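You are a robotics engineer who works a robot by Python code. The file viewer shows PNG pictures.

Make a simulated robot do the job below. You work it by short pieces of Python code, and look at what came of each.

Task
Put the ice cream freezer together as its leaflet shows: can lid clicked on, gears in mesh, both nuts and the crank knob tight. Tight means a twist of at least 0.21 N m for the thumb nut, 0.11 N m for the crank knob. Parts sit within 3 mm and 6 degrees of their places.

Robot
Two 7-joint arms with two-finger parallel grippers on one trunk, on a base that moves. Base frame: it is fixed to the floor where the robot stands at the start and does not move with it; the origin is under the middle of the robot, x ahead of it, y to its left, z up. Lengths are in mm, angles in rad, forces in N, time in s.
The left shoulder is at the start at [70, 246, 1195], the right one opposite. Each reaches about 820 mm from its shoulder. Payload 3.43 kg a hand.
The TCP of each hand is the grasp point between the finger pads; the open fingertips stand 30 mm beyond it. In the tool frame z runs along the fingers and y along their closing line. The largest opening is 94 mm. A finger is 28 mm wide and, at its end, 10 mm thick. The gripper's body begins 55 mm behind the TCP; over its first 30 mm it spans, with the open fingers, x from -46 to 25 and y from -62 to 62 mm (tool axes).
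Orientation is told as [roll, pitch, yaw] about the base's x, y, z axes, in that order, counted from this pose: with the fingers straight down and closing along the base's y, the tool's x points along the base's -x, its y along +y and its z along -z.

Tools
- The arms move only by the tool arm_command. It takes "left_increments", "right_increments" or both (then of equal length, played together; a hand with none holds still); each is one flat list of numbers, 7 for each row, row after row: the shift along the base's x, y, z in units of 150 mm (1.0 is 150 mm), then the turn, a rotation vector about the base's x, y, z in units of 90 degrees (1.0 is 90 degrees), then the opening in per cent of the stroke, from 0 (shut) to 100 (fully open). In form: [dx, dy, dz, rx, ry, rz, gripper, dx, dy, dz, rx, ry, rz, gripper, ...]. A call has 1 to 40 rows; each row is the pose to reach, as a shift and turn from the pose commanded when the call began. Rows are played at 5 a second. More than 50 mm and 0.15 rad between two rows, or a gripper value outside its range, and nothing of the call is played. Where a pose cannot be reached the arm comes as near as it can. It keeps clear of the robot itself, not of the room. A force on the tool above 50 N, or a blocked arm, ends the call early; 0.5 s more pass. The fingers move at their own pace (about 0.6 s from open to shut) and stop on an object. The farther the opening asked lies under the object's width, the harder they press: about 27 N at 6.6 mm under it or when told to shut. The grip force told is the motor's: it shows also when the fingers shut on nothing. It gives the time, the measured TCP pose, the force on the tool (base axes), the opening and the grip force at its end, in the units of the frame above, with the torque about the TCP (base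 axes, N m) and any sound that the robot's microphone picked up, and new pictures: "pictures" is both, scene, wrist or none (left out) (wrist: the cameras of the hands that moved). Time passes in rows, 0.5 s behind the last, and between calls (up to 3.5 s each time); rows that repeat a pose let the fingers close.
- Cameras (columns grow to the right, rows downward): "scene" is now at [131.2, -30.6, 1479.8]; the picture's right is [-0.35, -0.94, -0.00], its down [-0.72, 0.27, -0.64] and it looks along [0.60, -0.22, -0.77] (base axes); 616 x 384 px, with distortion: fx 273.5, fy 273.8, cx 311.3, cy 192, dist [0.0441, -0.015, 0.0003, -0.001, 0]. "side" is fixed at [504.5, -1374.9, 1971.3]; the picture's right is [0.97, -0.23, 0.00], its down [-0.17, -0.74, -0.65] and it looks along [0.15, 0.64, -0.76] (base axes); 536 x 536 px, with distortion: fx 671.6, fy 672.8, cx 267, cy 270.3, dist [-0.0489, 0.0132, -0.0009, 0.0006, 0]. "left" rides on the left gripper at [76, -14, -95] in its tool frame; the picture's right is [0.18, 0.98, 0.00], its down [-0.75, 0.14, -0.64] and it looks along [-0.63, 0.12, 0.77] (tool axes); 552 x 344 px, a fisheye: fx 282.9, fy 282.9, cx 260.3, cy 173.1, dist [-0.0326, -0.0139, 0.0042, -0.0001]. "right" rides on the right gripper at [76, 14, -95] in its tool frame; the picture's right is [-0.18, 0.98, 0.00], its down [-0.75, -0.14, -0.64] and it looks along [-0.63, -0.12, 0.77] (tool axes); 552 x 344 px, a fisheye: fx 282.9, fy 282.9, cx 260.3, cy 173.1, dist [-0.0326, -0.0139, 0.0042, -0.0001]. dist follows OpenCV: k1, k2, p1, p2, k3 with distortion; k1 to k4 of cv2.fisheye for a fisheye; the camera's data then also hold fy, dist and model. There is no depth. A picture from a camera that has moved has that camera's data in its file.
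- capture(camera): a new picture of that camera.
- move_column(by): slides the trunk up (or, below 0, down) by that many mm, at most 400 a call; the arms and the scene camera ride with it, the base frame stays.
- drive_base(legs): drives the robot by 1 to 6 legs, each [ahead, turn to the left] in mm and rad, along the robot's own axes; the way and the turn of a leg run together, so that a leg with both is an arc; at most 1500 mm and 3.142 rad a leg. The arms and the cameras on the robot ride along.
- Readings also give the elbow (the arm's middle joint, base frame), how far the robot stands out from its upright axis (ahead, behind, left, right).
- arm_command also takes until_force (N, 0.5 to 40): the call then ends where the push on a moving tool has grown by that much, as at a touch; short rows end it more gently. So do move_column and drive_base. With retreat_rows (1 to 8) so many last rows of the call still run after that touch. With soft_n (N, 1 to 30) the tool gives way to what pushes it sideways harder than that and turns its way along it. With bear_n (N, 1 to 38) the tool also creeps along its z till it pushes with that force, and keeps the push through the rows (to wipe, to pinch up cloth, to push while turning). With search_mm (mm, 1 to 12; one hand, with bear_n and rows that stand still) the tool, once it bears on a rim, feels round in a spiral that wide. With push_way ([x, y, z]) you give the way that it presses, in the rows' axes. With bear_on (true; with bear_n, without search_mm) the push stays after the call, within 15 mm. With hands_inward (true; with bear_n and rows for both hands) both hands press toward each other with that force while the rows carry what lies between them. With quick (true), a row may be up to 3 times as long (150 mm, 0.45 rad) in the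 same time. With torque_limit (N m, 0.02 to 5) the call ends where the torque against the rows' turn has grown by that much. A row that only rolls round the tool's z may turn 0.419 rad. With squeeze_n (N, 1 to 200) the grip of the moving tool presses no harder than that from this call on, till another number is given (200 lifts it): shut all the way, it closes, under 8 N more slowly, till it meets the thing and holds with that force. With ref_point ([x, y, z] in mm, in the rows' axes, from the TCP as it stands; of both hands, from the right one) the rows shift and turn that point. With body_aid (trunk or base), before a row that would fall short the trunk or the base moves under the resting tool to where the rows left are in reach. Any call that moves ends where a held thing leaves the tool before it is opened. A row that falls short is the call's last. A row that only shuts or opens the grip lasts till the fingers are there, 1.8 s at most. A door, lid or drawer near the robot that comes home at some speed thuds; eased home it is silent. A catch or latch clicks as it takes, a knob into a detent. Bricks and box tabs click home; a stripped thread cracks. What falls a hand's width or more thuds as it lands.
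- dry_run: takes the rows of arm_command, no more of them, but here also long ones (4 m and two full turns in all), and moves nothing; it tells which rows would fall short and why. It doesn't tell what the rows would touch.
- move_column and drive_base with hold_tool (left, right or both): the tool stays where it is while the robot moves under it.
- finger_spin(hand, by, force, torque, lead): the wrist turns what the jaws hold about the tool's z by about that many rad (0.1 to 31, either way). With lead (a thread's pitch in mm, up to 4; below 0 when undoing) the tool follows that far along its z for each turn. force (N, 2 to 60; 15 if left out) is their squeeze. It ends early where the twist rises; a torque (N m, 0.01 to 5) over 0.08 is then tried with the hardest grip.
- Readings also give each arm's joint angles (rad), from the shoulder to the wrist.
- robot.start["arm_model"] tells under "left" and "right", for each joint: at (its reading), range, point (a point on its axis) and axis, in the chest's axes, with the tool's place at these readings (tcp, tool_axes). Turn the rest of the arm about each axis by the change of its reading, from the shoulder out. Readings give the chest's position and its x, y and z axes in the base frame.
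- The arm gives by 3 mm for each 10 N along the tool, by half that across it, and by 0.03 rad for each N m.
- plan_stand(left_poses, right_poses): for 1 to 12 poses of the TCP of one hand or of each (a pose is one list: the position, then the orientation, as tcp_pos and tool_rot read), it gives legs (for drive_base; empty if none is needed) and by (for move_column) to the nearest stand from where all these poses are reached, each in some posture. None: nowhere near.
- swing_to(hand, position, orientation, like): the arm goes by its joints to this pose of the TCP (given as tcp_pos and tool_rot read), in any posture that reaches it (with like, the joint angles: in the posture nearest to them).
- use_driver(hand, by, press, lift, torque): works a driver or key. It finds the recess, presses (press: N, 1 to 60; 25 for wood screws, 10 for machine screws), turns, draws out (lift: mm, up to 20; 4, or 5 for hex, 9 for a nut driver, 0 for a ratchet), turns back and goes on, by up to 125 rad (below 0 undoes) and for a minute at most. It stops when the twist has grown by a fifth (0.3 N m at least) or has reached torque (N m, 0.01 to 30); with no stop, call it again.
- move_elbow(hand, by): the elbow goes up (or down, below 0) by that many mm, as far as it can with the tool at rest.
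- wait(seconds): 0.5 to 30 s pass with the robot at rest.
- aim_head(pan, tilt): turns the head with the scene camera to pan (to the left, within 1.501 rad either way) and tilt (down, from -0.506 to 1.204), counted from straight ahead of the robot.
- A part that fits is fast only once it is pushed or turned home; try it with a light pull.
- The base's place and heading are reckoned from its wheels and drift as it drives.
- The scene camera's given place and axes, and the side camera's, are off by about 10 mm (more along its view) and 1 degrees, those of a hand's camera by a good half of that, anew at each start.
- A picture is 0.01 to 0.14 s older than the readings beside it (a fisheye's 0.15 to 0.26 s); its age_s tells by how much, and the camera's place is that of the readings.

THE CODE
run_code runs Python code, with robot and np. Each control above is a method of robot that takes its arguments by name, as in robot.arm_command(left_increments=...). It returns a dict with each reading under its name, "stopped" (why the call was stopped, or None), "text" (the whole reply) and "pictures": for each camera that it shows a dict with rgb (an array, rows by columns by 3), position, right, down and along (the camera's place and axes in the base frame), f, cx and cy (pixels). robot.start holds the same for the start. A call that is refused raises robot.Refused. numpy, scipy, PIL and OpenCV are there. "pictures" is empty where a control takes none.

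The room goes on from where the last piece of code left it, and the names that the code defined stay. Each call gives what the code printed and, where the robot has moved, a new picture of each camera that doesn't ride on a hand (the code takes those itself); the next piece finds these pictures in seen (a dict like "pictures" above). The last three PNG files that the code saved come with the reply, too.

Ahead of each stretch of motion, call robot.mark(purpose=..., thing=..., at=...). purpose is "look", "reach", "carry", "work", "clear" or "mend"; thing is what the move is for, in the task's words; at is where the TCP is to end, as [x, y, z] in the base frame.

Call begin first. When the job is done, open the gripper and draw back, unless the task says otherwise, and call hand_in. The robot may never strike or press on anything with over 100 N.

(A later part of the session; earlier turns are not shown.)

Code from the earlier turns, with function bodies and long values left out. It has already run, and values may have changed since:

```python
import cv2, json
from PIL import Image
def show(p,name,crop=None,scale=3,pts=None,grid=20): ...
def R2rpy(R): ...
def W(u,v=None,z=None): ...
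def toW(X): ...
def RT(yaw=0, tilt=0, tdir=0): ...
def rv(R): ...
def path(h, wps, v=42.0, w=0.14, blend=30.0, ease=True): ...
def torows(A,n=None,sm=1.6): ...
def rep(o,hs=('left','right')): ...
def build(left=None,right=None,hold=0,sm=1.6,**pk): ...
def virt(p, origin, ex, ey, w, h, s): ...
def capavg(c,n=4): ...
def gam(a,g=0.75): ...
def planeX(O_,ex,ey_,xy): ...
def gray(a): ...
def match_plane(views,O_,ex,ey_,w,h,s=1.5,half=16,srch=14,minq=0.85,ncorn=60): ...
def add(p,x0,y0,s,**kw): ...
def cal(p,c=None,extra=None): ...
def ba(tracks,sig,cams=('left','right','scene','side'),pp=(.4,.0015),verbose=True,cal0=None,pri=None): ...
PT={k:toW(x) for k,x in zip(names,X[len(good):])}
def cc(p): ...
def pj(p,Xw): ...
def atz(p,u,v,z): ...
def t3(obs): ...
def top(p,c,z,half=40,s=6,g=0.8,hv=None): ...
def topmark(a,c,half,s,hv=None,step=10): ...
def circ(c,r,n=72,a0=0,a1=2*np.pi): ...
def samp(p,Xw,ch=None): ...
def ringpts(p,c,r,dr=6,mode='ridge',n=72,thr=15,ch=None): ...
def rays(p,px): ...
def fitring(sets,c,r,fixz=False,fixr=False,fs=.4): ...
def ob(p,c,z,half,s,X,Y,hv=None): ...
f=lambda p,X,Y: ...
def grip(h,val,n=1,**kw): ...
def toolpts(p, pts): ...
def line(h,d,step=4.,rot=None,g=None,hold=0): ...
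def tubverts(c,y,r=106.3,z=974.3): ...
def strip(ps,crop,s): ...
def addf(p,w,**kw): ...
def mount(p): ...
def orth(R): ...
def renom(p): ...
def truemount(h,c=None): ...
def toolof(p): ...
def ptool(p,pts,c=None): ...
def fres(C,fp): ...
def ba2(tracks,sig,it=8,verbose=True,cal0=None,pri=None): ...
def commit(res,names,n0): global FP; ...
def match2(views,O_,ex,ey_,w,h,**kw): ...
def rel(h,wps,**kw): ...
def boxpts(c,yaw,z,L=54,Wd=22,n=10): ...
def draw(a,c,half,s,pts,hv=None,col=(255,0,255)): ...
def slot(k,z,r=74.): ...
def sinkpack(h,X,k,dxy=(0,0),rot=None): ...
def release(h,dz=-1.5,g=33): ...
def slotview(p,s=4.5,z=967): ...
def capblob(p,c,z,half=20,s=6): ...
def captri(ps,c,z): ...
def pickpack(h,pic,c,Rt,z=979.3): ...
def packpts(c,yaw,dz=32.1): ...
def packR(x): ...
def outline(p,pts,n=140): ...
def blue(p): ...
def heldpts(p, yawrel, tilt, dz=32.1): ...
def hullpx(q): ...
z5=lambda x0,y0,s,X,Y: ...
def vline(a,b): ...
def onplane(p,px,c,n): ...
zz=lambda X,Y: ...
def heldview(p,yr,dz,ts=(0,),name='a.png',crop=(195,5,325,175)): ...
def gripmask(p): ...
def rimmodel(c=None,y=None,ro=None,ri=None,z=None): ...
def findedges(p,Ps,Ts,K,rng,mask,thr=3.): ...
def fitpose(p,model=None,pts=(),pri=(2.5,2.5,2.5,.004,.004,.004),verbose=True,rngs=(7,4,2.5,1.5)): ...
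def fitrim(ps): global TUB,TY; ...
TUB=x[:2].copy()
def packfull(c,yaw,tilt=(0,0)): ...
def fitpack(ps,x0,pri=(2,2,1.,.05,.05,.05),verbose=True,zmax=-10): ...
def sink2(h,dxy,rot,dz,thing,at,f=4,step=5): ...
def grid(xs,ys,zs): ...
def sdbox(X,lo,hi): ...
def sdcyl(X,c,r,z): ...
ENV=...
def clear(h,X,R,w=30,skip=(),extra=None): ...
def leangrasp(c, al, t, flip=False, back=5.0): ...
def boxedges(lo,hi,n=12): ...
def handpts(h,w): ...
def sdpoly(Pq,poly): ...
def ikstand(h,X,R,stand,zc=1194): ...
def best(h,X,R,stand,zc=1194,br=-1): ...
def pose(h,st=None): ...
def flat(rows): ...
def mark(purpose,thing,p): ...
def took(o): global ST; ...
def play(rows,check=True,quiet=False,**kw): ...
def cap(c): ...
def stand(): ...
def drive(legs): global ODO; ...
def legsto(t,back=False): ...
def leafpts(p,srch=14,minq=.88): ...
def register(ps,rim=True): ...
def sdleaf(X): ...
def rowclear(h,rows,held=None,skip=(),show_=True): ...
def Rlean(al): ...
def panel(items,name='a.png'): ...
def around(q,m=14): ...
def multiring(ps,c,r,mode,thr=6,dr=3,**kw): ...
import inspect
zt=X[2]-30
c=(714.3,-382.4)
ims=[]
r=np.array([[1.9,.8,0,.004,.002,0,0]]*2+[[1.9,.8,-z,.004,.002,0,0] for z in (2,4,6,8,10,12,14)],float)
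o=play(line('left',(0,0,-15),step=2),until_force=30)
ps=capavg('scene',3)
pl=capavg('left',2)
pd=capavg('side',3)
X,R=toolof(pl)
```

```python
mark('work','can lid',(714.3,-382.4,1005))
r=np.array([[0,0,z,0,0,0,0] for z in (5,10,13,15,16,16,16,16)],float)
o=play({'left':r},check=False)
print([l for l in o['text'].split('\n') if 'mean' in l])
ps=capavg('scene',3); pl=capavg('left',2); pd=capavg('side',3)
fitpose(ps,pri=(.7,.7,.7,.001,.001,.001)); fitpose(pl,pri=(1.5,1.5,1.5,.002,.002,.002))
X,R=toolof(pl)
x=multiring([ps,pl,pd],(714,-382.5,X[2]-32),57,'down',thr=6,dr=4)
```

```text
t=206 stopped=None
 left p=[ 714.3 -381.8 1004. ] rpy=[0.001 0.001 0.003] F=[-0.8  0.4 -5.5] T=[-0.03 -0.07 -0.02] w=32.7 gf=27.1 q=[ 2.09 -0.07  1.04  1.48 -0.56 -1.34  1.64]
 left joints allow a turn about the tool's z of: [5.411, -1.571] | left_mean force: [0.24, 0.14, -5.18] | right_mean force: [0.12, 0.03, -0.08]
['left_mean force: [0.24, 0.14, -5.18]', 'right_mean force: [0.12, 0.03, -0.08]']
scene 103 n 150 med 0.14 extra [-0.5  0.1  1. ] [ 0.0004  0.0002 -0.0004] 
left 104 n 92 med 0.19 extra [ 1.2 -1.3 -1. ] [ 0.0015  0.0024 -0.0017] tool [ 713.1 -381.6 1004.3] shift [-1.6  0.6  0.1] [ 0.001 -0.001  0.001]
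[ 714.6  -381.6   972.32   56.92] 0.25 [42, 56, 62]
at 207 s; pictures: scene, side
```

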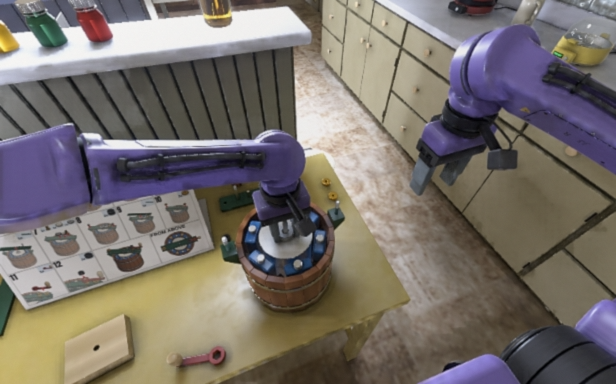

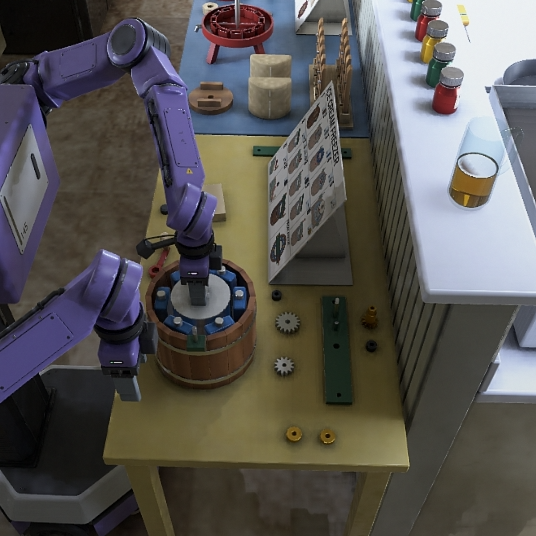

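```python
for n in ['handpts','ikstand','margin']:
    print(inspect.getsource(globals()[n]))
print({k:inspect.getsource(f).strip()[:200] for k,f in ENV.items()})
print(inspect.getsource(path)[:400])
D=np.pi/180
def chk(S,zc=1194):
    print('STAND',S)
    for nm,h,X,yaws in [('bar','left',(988,-370,831),(90,-90,-270)),('barplace','left',(714.5,-387,1020),(92,-88)),('barhov','left',(714.5,-387,1085),(92,-88)),
        ('bg','left',(885,-317,831),(0,-45,-90)),('bgp','left',(714,-382,1027),(0,-45,-90)),
        ('sg','right',(879,-428,831),(0,45,90)),('sgp','right',(715.6,-425,1027),(0,90,-90)),('sg','left',(879,-428,831),(0,-90)),('sgp','left',(715.6,-425,1027),(90,-90)),
        ('pin','left',(1063,-305,860),(0,)),('pinp','left',(716.7,-459,1056),(0,)),('pinh','left',(716.7,-459,1120),(0,)),
        ('sp1','left',(860,-242,832),(0,)),('sp1','right',(860,-242,832),(0,)),('sp2','left',(1062,-370,832),(0,)),
        ('studL','left',(711,-264,1030),(0,)),('studL','right',(711,-264,1030),(0,)),('studR','left',(718,-500,1030),(0,)),('studR','right',(718,-500,1030),(0,)),
        ('topbar','left',(921,268,831),(0,)),('nut1','right',(899,-583,832),(0,)),('nut2','right',(963,-587,832),(0,))]:
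        s=''
        for y in yaws:
            b=best(h,np.array(X,float),RT(y*D),S,zc); s+=' | %d: %s'%(y,None if b is None else (b[0],b[1].tolist(),b[2].tolist()))
        print(nm,h,s)
chk((430,-290,-.3))
```

```text
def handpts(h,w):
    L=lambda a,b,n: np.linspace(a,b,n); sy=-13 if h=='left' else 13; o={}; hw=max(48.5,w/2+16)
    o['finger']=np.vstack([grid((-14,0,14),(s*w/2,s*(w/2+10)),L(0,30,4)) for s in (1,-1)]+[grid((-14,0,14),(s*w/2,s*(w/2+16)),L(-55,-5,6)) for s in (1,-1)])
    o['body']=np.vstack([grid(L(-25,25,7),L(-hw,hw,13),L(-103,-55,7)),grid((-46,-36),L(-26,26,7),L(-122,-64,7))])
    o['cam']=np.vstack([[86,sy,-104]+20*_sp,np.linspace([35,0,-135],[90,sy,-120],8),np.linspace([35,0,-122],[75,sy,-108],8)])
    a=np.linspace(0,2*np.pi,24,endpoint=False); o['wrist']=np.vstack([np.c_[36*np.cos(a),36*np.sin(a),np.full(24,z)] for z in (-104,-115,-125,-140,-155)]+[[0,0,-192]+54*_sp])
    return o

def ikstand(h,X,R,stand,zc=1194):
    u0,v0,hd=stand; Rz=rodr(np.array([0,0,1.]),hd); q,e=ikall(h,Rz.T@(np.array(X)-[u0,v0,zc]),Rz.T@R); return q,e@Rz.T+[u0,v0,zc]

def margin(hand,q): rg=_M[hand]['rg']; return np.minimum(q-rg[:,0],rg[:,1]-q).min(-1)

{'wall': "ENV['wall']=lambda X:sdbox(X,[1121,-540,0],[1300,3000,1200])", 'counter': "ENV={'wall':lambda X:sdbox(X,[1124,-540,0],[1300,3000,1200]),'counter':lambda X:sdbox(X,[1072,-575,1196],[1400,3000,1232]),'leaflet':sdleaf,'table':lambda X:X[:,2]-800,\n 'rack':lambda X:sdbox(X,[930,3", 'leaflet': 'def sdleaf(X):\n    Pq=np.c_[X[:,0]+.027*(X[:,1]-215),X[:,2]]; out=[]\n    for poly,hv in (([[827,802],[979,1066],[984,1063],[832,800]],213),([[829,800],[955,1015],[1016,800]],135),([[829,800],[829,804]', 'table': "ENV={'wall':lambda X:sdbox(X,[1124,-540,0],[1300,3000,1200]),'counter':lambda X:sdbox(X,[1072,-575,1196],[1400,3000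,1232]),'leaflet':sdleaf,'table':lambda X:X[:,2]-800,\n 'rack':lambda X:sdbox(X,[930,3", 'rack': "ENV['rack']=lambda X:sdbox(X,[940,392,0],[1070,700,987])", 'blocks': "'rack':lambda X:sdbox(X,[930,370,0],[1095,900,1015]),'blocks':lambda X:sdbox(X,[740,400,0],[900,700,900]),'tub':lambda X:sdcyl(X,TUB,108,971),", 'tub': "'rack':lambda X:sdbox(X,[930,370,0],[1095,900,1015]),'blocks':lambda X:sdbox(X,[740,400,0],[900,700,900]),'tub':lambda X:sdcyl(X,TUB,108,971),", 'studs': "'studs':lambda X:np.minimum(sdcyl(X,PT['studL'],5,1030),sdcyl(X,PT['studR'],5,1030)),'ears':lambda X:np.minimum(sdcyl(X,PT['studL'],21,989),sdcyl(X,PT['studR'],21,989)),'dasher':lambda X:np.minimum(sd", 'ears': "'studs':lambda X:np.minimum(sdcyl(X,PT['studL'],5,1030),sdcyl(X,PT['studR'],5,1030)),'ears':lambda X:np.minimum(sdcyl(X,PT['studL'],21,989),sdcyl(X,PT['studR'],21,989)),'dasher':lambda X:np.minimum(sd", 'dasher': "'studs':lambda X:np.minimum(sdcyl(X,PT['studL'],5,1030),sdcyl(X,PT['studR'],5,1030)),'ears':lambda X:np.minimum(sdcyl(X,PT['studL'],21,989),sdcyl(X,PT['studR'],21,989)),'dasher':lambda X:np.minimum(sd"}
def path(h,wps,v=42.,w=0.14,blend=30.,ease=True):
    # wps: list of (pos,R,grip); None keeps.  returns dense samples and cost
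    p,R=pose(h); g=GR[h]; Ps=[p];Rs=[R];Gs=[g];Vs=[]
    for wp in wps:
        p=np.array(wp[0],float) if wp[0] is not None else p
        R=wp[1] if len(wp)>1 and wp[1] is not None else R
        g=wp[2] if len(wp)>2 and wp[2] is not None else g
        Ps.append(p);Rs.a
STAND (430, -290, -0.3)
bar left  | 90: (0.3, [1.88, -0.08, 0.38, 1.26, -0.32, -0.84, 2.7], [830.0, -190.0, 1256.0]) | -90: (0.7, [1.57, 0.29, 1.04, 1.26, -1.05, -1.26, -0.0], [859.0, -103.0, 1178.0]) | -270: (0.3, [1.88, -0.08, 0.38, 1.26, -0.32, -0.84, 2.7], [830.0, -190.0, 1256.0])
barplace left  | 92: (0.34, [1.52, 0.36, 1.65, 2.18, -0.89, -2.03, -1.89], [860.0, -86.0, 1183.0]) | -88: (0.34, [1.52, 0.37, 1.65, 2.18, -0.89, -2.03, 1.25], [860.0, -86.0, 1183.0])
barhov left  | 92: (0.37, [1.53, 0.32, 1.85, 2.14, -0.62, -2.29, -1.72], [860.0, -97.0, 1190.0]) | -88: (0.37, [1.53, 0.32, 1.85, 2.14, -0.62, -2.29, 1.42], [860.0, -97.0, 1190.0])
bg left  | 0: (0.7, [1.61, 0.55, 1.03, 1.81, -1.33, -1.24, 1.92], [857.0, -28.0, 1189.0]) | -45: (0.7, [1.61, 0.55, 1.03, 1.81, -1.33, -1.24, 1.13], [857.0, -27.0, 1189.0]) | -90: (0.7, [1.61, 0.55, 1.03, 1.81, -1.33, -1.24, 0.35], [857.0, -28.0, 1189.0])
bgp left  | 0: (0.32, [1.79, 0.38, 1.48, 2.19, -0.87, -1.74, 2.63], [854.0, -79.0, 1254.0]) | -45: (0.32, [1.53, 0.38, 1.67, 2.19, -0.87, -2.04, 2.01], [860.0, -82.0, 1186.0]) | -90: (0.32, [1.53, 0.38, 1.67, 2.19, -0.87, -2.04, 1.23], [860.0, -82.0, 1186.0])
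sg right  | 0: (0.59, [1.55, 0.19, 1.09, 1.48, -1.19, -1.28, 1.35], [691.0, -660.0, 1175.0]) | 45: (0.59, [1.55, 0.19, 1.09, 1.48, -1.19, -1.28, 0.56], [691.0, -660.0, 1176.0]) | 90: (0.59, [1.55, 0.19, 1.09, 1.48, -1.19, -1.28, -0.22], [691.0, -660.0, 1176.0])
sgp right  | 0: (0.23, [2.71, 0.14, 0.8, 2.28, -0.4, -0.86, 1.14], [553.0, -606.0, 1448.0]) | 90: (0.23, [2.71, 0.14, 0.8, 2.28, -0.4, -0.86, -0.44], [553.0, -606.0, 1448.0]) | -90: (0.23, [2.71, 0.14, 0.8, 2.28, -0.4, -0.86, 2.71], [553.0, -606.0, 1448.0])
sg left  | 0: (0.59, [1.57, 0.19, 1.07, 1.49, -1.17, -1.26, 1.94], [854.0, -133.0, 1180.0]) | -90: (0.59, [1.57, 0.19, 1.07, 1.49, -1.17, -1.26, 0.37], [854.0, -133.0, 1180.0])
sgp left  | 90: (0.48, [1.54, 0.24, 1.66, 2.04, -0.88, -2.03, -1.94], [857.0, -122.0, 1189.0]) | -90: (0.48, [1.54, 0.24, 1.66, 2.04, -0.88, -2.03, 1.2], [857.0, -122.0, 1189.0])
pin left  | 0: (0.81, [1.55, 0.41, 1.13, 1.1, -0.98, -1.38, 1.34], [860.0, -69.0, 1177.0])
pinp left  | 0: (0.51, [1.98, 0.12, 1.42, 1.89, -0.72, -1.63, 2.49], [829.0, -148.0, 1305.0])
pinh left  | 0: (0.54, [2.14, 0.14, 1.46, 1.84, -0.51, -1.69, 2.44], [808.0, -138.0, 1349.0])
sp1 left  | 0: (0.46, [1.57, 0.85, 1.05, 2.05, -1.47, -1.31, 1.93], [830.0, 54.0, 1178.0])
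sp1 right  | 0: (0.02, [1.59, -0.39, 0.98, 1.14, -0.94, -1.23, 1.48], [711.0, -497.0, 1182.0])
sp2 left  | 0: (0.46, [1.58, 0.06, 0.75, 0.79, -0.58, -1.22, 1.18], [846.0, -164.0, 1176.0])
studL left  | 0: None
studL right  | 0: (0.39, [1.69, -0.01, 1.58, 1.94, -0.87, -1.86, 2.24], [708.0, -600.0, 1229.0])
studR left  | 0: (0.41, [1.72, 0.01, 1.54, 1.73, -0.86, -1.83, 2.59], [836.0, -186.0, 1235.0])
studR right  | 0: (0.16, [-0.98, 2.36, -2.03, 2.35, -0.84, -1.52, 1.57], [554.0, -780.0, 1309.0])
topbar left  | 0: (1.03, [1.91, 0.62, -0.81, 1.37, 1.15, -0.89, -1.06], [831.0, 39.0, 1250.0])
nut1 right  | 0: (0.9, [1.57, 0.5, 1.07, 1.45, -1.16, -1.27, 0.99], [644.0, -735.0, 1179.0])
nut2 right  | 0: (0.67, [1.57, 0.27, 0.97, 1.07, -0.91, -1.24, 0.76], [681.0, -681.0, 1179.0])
at 207 s; pictures: none, as the robot has not moved
```

```python
for px in [(390,125),(520,275),(560,320)]: print(atz(ps,*px,0).round())
p,R=pose('left')
mark('clear','can lid',(714,-382,1110))
rows=rel('left',[((0,0,-3),None,0,8),((0,0,-3.1),None,50,.05),((0,0,65),None,60),((0,0,105),RT(-.35),72)],sm=1.0)
print(rows['left'].round(2))
```

```text
[ 2090. -1696.     0.]
[  623. -1653.     0.]
[  376. -1650.     0.]
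[[ 0.000e+00  0.000e+00 -2.220e+00  0.000e+00  0.000e+00  0.000e+00
   3.780e+00]
 [ 0.000e+00  0.000e+00 -3.050e+00  0.000e+00  0.000e+00  0.000e+00
   2.469e+01]
 [ 0.000e+00  0.000e+00  7.500e-01  0.000e+00  0.000e+00  0.000e+00
   4.643e+01]
 [ 0.000e+00  0.000e+00  3.361e+01  0.000e+00  0.000e+00  0.000e+00
   5.539e+01]
 [ 0.000e+00  0.000e+00  6.700e+01 -0.000e+00 -0.000e+00 -3.000e-02
   6.089e+01]
 [ 0.000e+00  0.000e+00  8.320e+01 -0.000e+00 -0.000e+00 -1.600e-01
   6.546e+01]
 [ 0.000e+00  0.000e+00  9.816e+01 -0.000e+00 -0.000e+00 -2.900e-01
   6.995e+01]
 [ 0.000e+00  0.000e+00  1.050e+02 -0.000e+00 -0.000e+00 -3.500e-01
   7.200e+01]]
at 207 s; pictures: none, as the robot has not moved
```

```python
mark('clear','can lid',(714,-382,1110))
r0=np.array([[0,0,-3,0,0,0,0],[0,0,-3,0,0,0,50],[0,0,-3,0,0,0,50]],float)
r1=np.array([[0,0,10,0,0,0,52],[0,0,40,0,0,0,58],[0,0,70,0,0,-.06,64],[0,0,90,0,0,-.18,68],[0,0,102,0,0,-.3,72],[0,0,106,0,0,-.35,72]],float)
o=play({'left':np.vstack([r0,r1])})
ps=capavg('scene',2); pl=capavg('left',2); pd=capavg('side',2)
fitpose(ps,pri=(.7,.7,.7,.001,.001,.001)); fitpose(pl,pri=(1.5,1.5,1.5,.002,.002,.002))
x=multiring([ps,pl,pd],(714,-382.5,972),57,'down',thr=6,dr=4)
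panel([(pl,(150,0,400,200),4,None),(ps,(240,190,340,290),6,None)],'b.png')
print(legsto((430,-290,-.3)))
```

```text
t=209 stopped=None
 left p=[ 713.5 -382.6 1111.5] rpy=[-0.001  0.    -0.344] F=[ 0.4 -0.2  0.5] T=[-0.01  0.03  0.01] w=67.5 gf=0.1 q=[ 2.18 -0.    1.22  1.41 -0.4  -1.65  1.39]
 left joints allow a turn about the tool's z of: [5.236, -1.92]
scene 106 n 154 med 0.15 extra [-0.5  0.   0.5] [ 0.0002  0.0002 -0.0003] 
left 107 n 99 med 0.18 extra [ 0.7 -1.5 -0.1] [ 0.0009 -0.0012  0.0083] tool [ 712.3 -381.4 1111. ] shift [-1.   1.  -0.8] [-0.006  0.    -0.337]
[ 714.2  -381.54  972.3    56.95] 0.29 [71, 72, 70]
[[0, 0.020969575321956674], [159.0317480782285, 0], [0, -0.32295548899474086]]
at 209 s; pictures: scene, side, b.png
```

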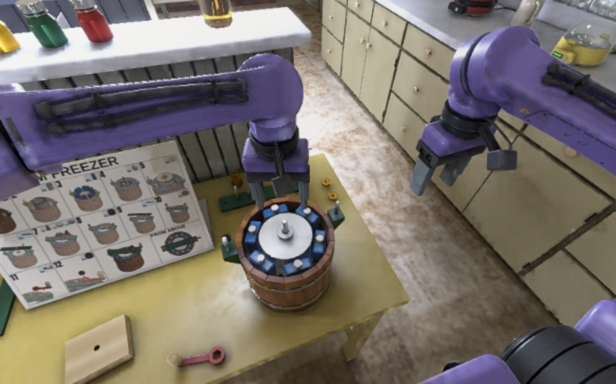

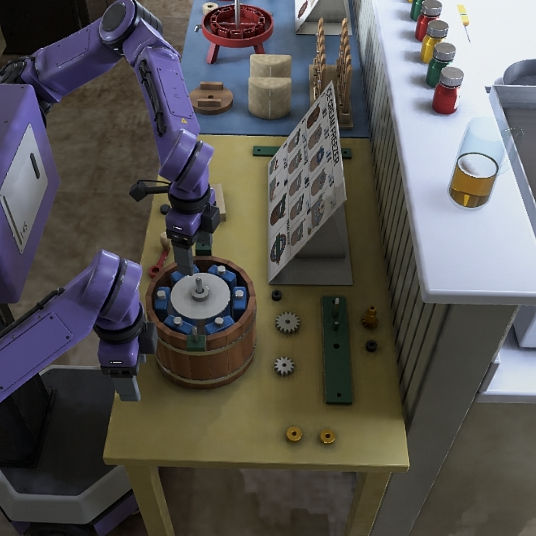

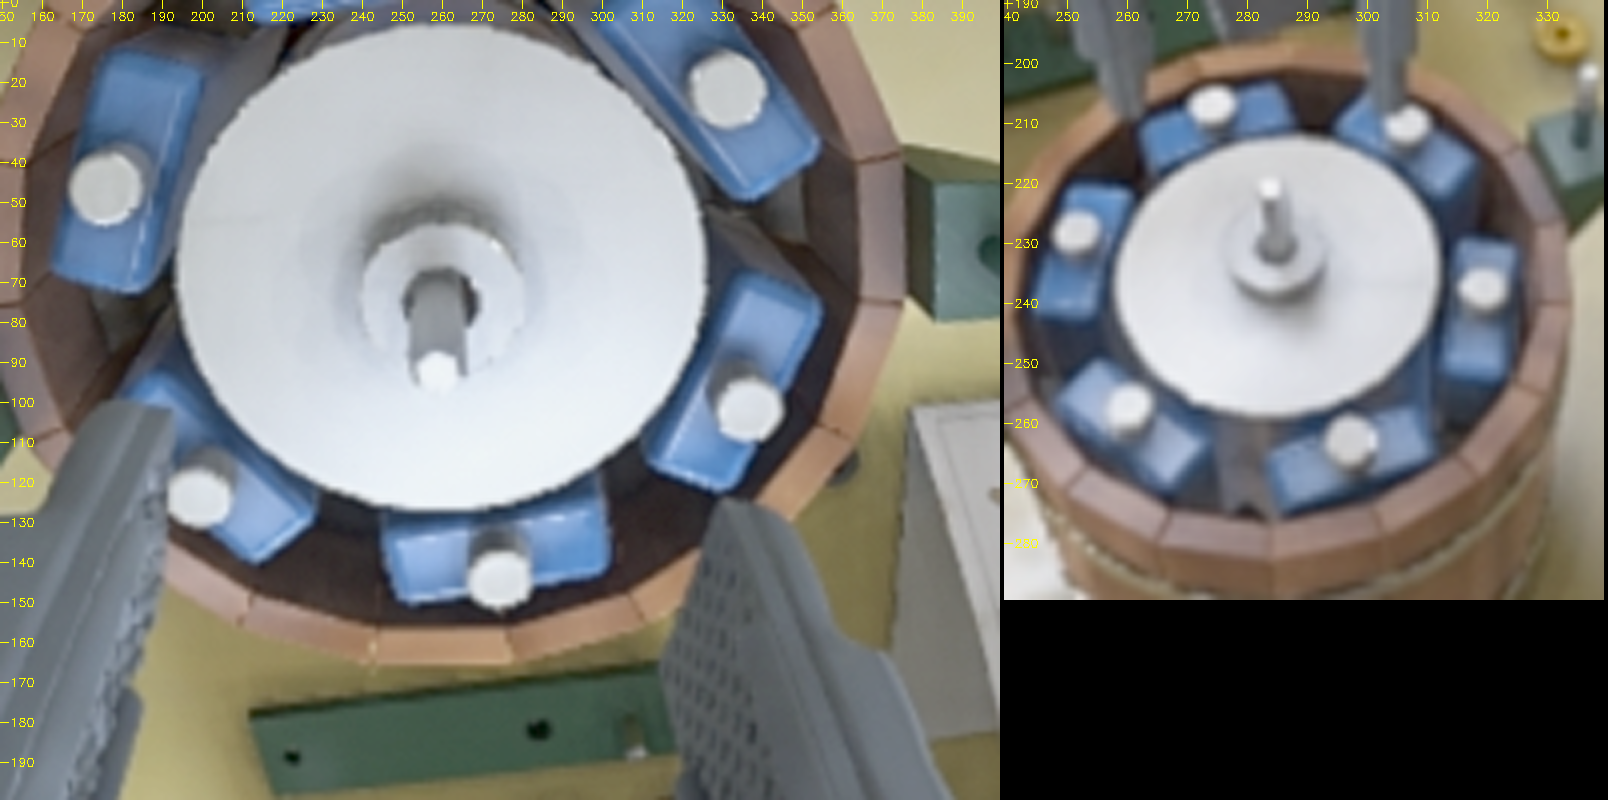

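```python
P_lid=(ps,pl,pd)
s=stand()
pts=np.vstack([pj(pd,[[s[0]+d,s[1]-100,z] for z in range(300,1400,50)]) for d in (0,100)])
show(dict(rgb=gam(pd['rgb'],.5)),'a.png',(0,100,200,536),2,pts=pts)
ims=[]
for nm,z in (('studL',1029),('studR',1029)):
    c=PT[nm]
    for q in (pl,ps):
        a=top(q,c,z,25,7); topmark(a,c,25,7); draw(a,c,25,7,circ((c[0],c[1],z),4,24)); ims.append(a)
c=(714,-382); 
a=top(pl,c,1023,12.5,14); topmark(a,c,12.5,14,step=5); ims.append(a)
Image.fromarray(np.hstack(ims)).save('b.png')
```

```text
at 209 s; pictures: a.png, b.png
```

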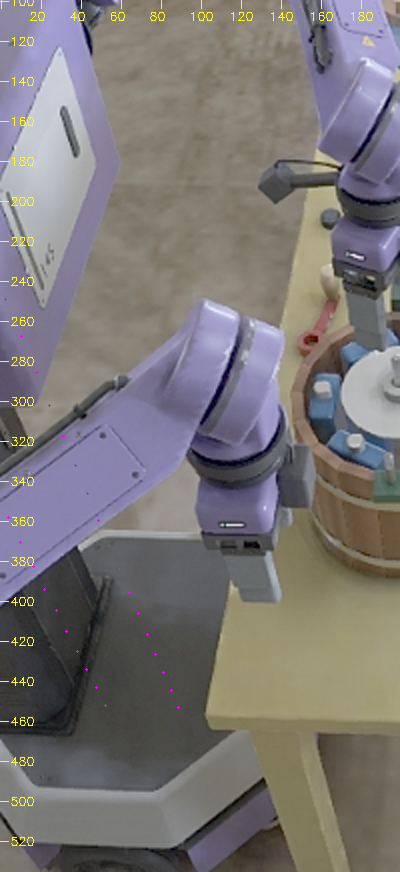

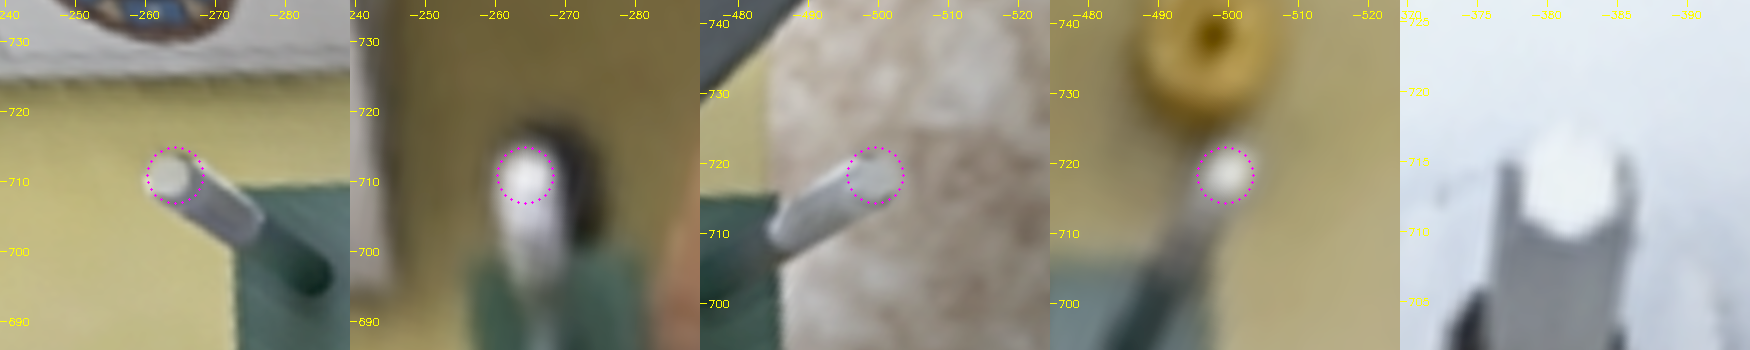

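```python
print(stand())
mark('reach','lower bar',(826,-508,1111))
drive([[158,0],[0,float(-.3-stand()[2])]])
o=took(robot.aim_head(pan=0.12,tilt=1.0))
ps=capavg('scene',3); pl=capavg('left',2); pr=capavg('right',2)
show(ps,'a.png',None,2); show(pl,'b.png',None,2); show(pr,'c.png',None,2)
```

```text
[ 2.71010151e+02 -2.93650331e+02  1.98591367e-03]
t=212 stopped=None
 left p=[ 826.9 -507.2 1111.6] rpy=[ 0.002  0.003 -0.639] F=[ 0.4  0.4 -0.3] T=[ 0.01  0.02 -0.03] w=67.5 gf=0.1 q=[ 2.18 -0.01  1.22  1.41 -0.4  -1.66  1.39]
 right p=[ 685.  -743.9 1130. ] rpy=[ 0.    -0.002 -0.275] F=[0.1 0.  0.1] T=[ 0.01 -0.04  0.  ] w=56.2 gf=0.0 q=[ 2.7   1.49  0.82  2.15 -0.43 -2.34  1.52]
stand [ 4.28475e+02 -2.93571e+02 -2.91000e-01]
at 213 s; pictures: scene, side, a.png, b.png, c.png
```

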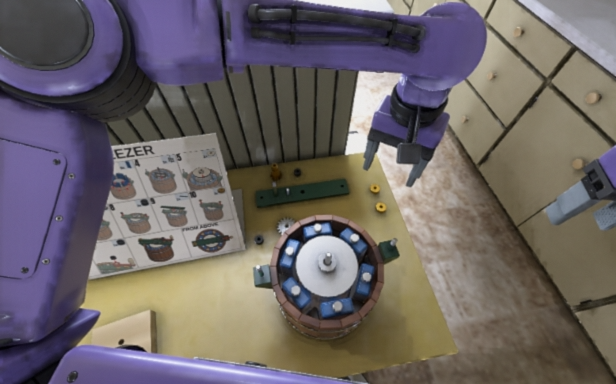

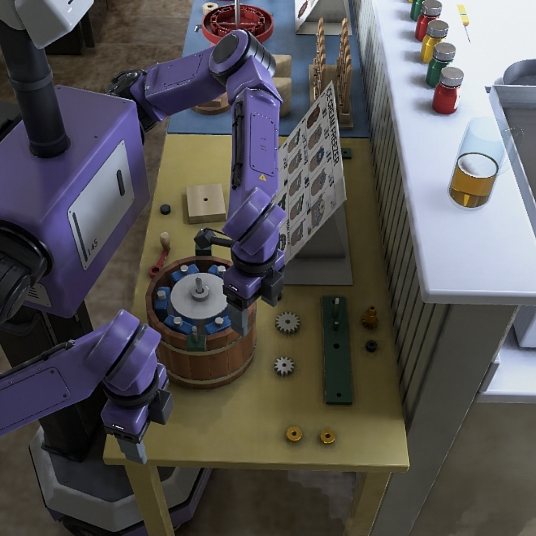

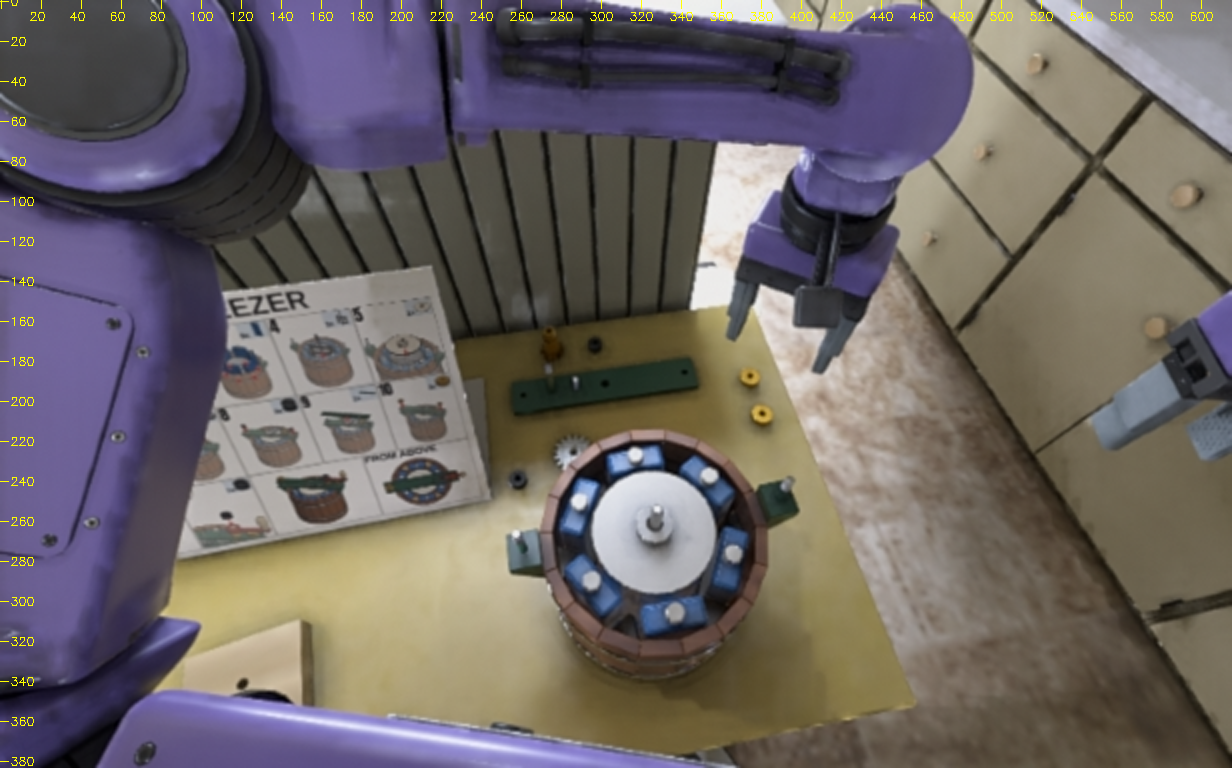

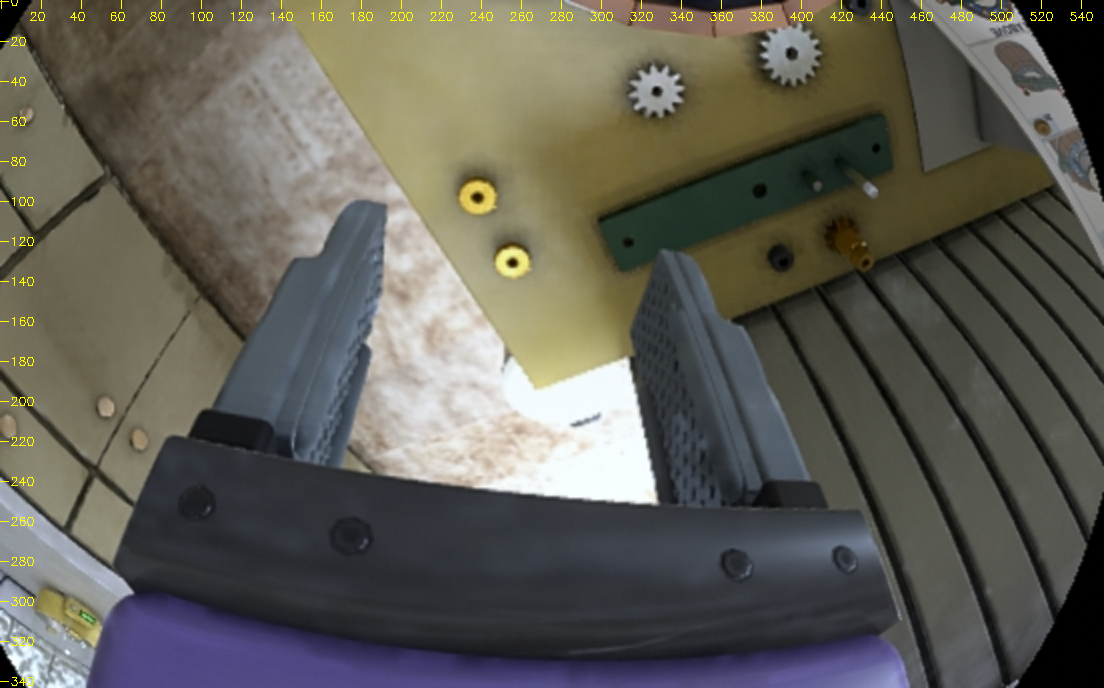

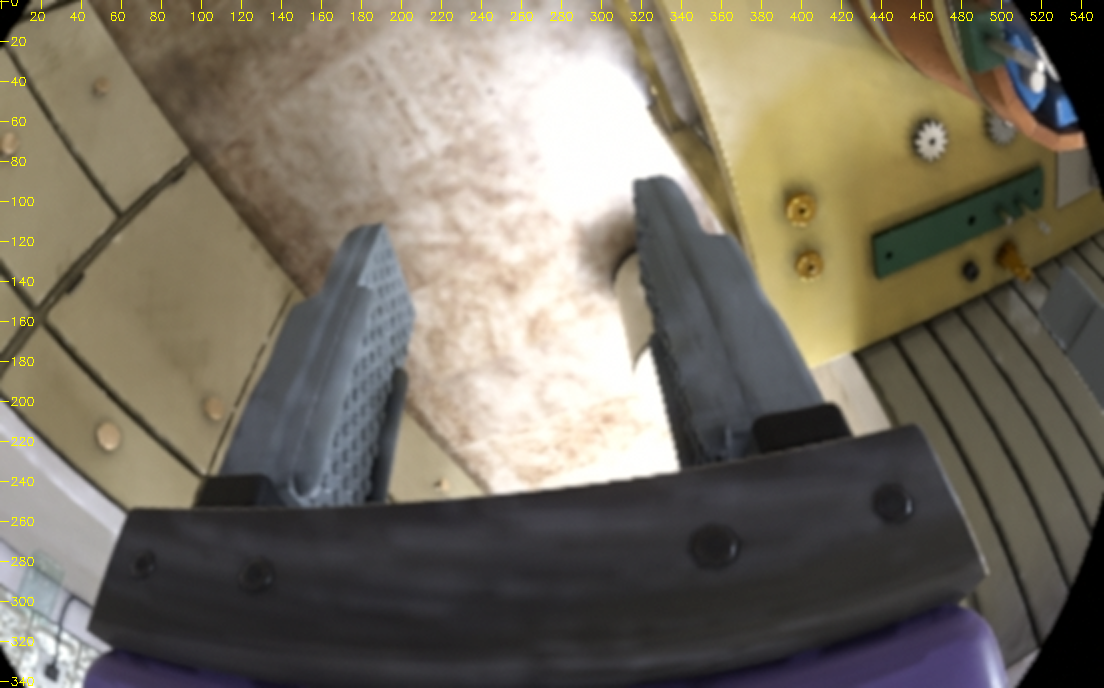

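```python
register([ps])
register([ps])
P_s5=(ps,pl,pr)
names=['barC','barL','barR','idl','post','bg','sg','sp1','sp2','nut1','nut2','pin_top','studL','studR']
print({k:PT[k] for k in names if k in PT})
pts=np.array([PT[k] for k in names if k in PT])
panel([(pl,(220,0,460,150),4,pj(pl,pts)),(ps,(245,155,405,300),4,pj(ps,pts))],'a.png')
```

```text
odo fix [ 0.3825 -0.3203 -0.0065] [(87, 183)] med 0.11 [[0.0, 0.266, 0.445, 0.001, 0.0, -0.0]] stand [ 4.28616e+02 -2.94176e+02 -2.98000e-01]
odo fix [-0.0169 -0.0106  0.    ] [(87, 183)] med 0.11 [[0.0, 0.265, 0.444, 0.001, 0.0, -0.0]] stand [ 4.28602e+02 -2.94190e+02 -2.98000e-01]
{'barC': array([ 988.12318308, -374.95187196,  808.02226773]), 'barL': array([ 987.685808  , -257.13552113,  808.25252865]), 'barR': array([ 988.68050698, -492.7550397 ,  808.36340871]), 'idl': array([ 988.17645738, -331.89478538,  832.02710074]), 'post': array([ 987.18515464, -297.82467221,  867.71844645]), 'bg': array([ 884.95991806, -316.34769365,  810.30056019]), 'sg': array([ 879.10039363, -427.3333951 ,  809.78315673]), 'sp1': array([ 860.00971884, -241.66685327,  811.0016967 ]), 'sp2': array([1062.43672818, -369.84819294,  808.18858111]), 'nut1': array([ 899.81525834, -581.86216689,  812.48839641]), 'nut2': array([ 963.46232223, -583.92929353,  810.12186848]), 'pin_top': array([1063.16109177, -305.14729731,  851.41366416]), 'studL': array([ 710.82697719, -264.27069101, 1028.80812857]), 'studR': array([ 718.26342469, -499.56998792, 1029.40914811])}
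at 213 s; pictures: a.png
```

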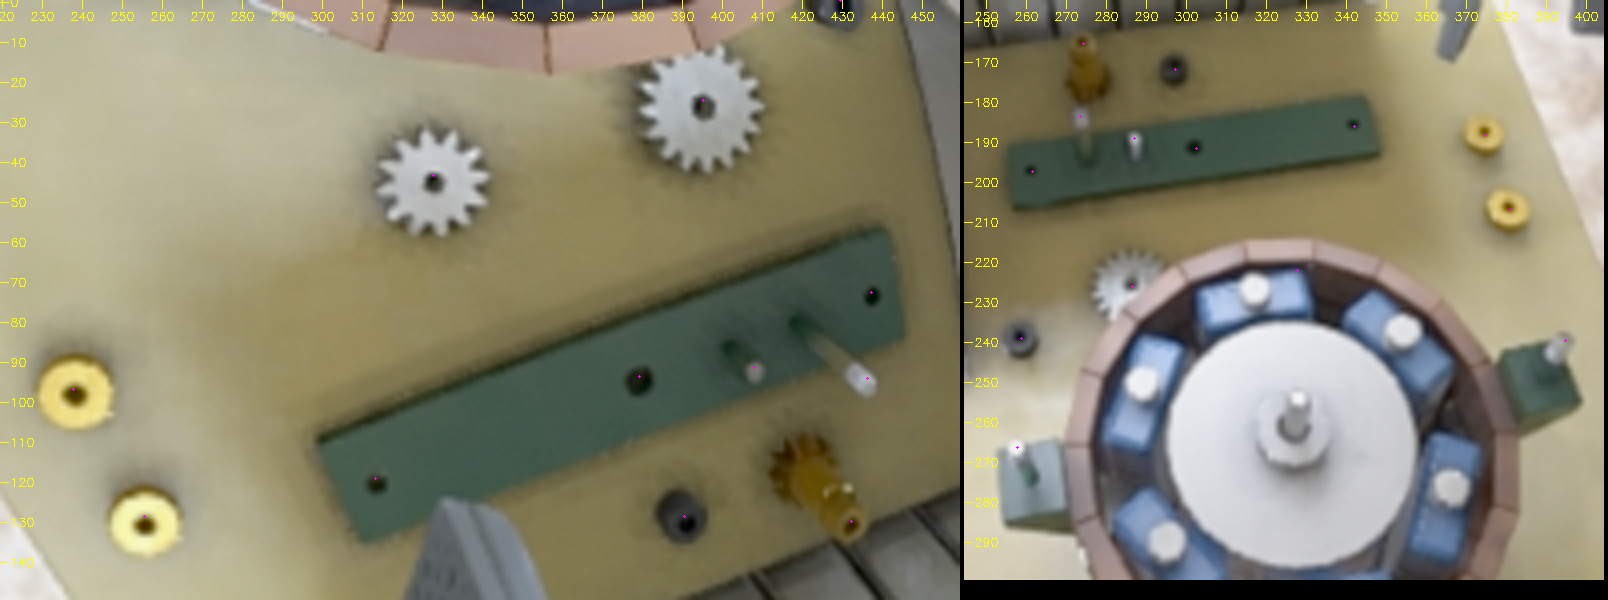

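```python
ENV['dasher']=lambda X:np.minimum(sdcyl(X,TUB,7,1024),sdcyl(X,TUB,17,988))
ENV['tub']=lambda X:sdcyl(X,TUB,108,980)
ENV['pinion']=lambda X:sdcyl(X,PT['pin_top'],18,852)
BY=np.arctan2(-(PT['barL']-PT['barR'])[0],(PT['barL']-PT['barR'])[1]); print('bar yaw',BY)
Rg=RT(-np.pi/2+BY)
rows=build(left=[((950,-410,1010),RT(-1.35),72),((988,-371,895),Rg,72,34)])
rowclear('left',rows)
mark('reach','lower bar',(988,-371,831))
o=play(rows)
pl=capavg('left',2); ps=cap('scene')
X,R=toolof(pl); print(X,R2rpy(R))
pts=np.array([PT[k] for k in names if k in PT])
show(dict(rgb=gam(pl['rgb'])),'a.png',None,2.5,pts=pj(pl,pts))
```

```text
bar yaw 0.004221607242332004
clear [89, 93, 78, 67, 67, 75, 64, 61, 69, 50, 44] worst (44.4, 'finger', 'pinion') row 10
t=216 stopped=None
 left p=[ 986.9 -371.2  895.9] rpy=[-0.003  0.002 -1.564] F=[-0.   0.8  1.5] T=[0.01 0.03 0.01] w=67.5 gf=0.0 q=[ 1.61  0.39  1.22  1.36 -1.03 -1.48  0.11]
 left joints allow a turn about the tool's z of: [3.142, -3.84]
[ 987.39692524 -371.30011671  895.98957531] [-0.00228618  0.00164589 -1.56409176]
at 216 s; pictures: scene, side, a.png
```

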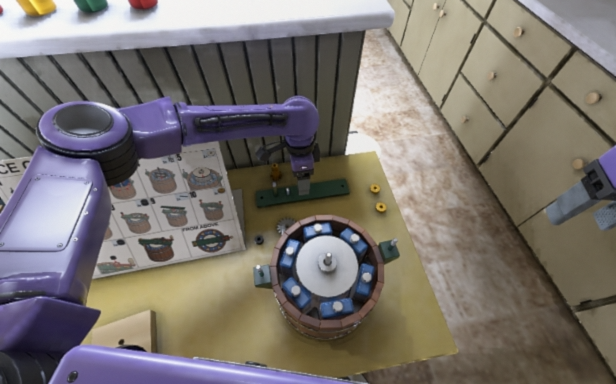

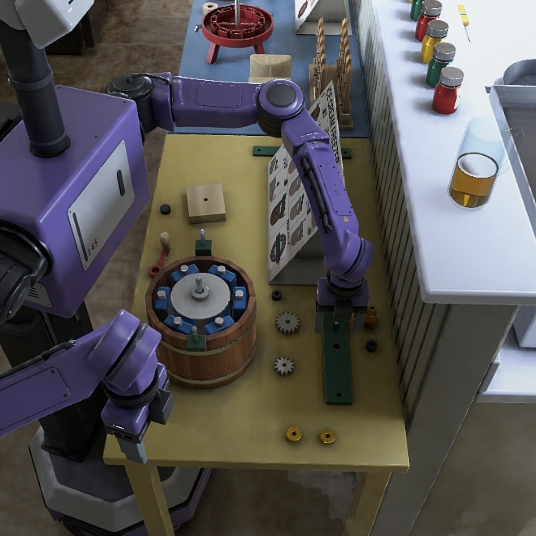

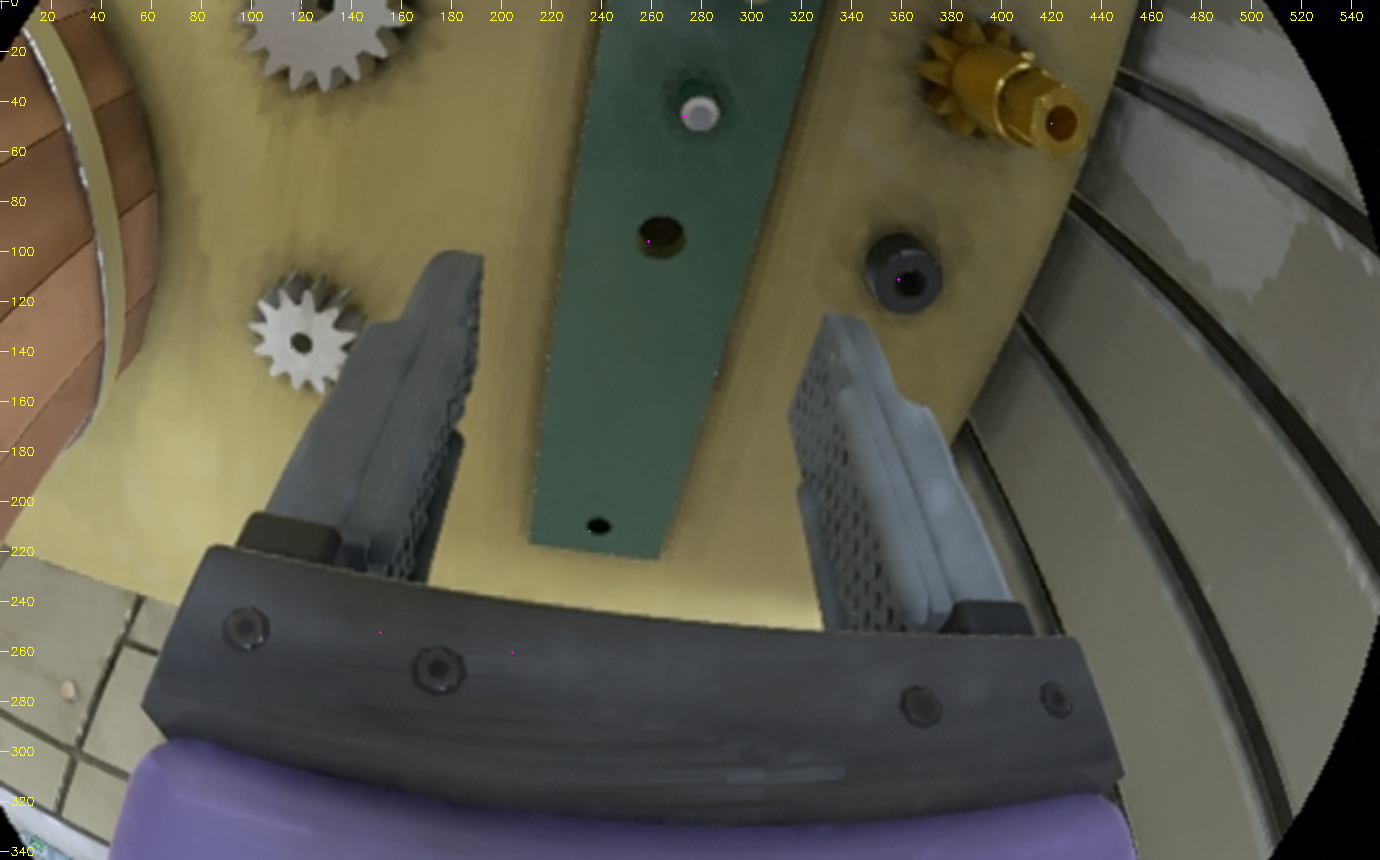

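```python
P_bar=pl
def blob(p,c,z,half=10,s=8,dark=True,thr=None):
    a=top(p,c,z,half,s,g=1.).astype(float).mean(2)
    if not dark: a=255-a
    lo=np.percentile(a,3); hi=np.median(np.r_[a[0],a[-1],a[:,0],a[:,-1]]); t=(lo+hi)/2 if thr is None else lo+thr*(hi-lo)
    n,lab=cv2.connectedComponents((a<t).astype(np.uint8)); 
    cs=[(np.hypot(*(np.array(np.nonzero(lab==i)).mean(1)-half*s)),i) for i in range(1,n) if (lab==i).sum()>20]
    m=lab==min(cs)[1]; cs,_=cv2.findContours(m.astype(np.uint8),0,1); hull=cv2.convexHull(np.vstack(cs)); M=cv2.moments(hull)
    X,Y=M['m10']/M['m00'],M['m01']/M['m00']
    return np.array([c[0]+half-(Y+.5)/s,c[1]+half-(X+.5)/s,z]).round(2),round(2*np.sqrt(M['m00']/np.pi)/s,2)
print(blob(pl,(991,-375),808,12),blob(pl,(991,-492),808,10),blob(pl,(991,-332),832,8,dark=False))
c=(990,-400)
a=top(pl,c,808,100,5,hv=120); topmark(a,c,100,5,hv=120); Image.fromarray(a).save('a.png')
panel([(pl,(355,0,445,75),9,None),(pl,(90,100,150,165),9,None)],'b.png')
```

```text
(array([ 991.62, -373.13,  808.  ]), np.float64(13.14)) (array([ 991.87, -490.22,  808.  ]), np.float64(9.09)) (array([ 991.27, -330.71,  832.  ]), np.float64(7.71))
at 216 s; pictures: a.png, b.png
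```

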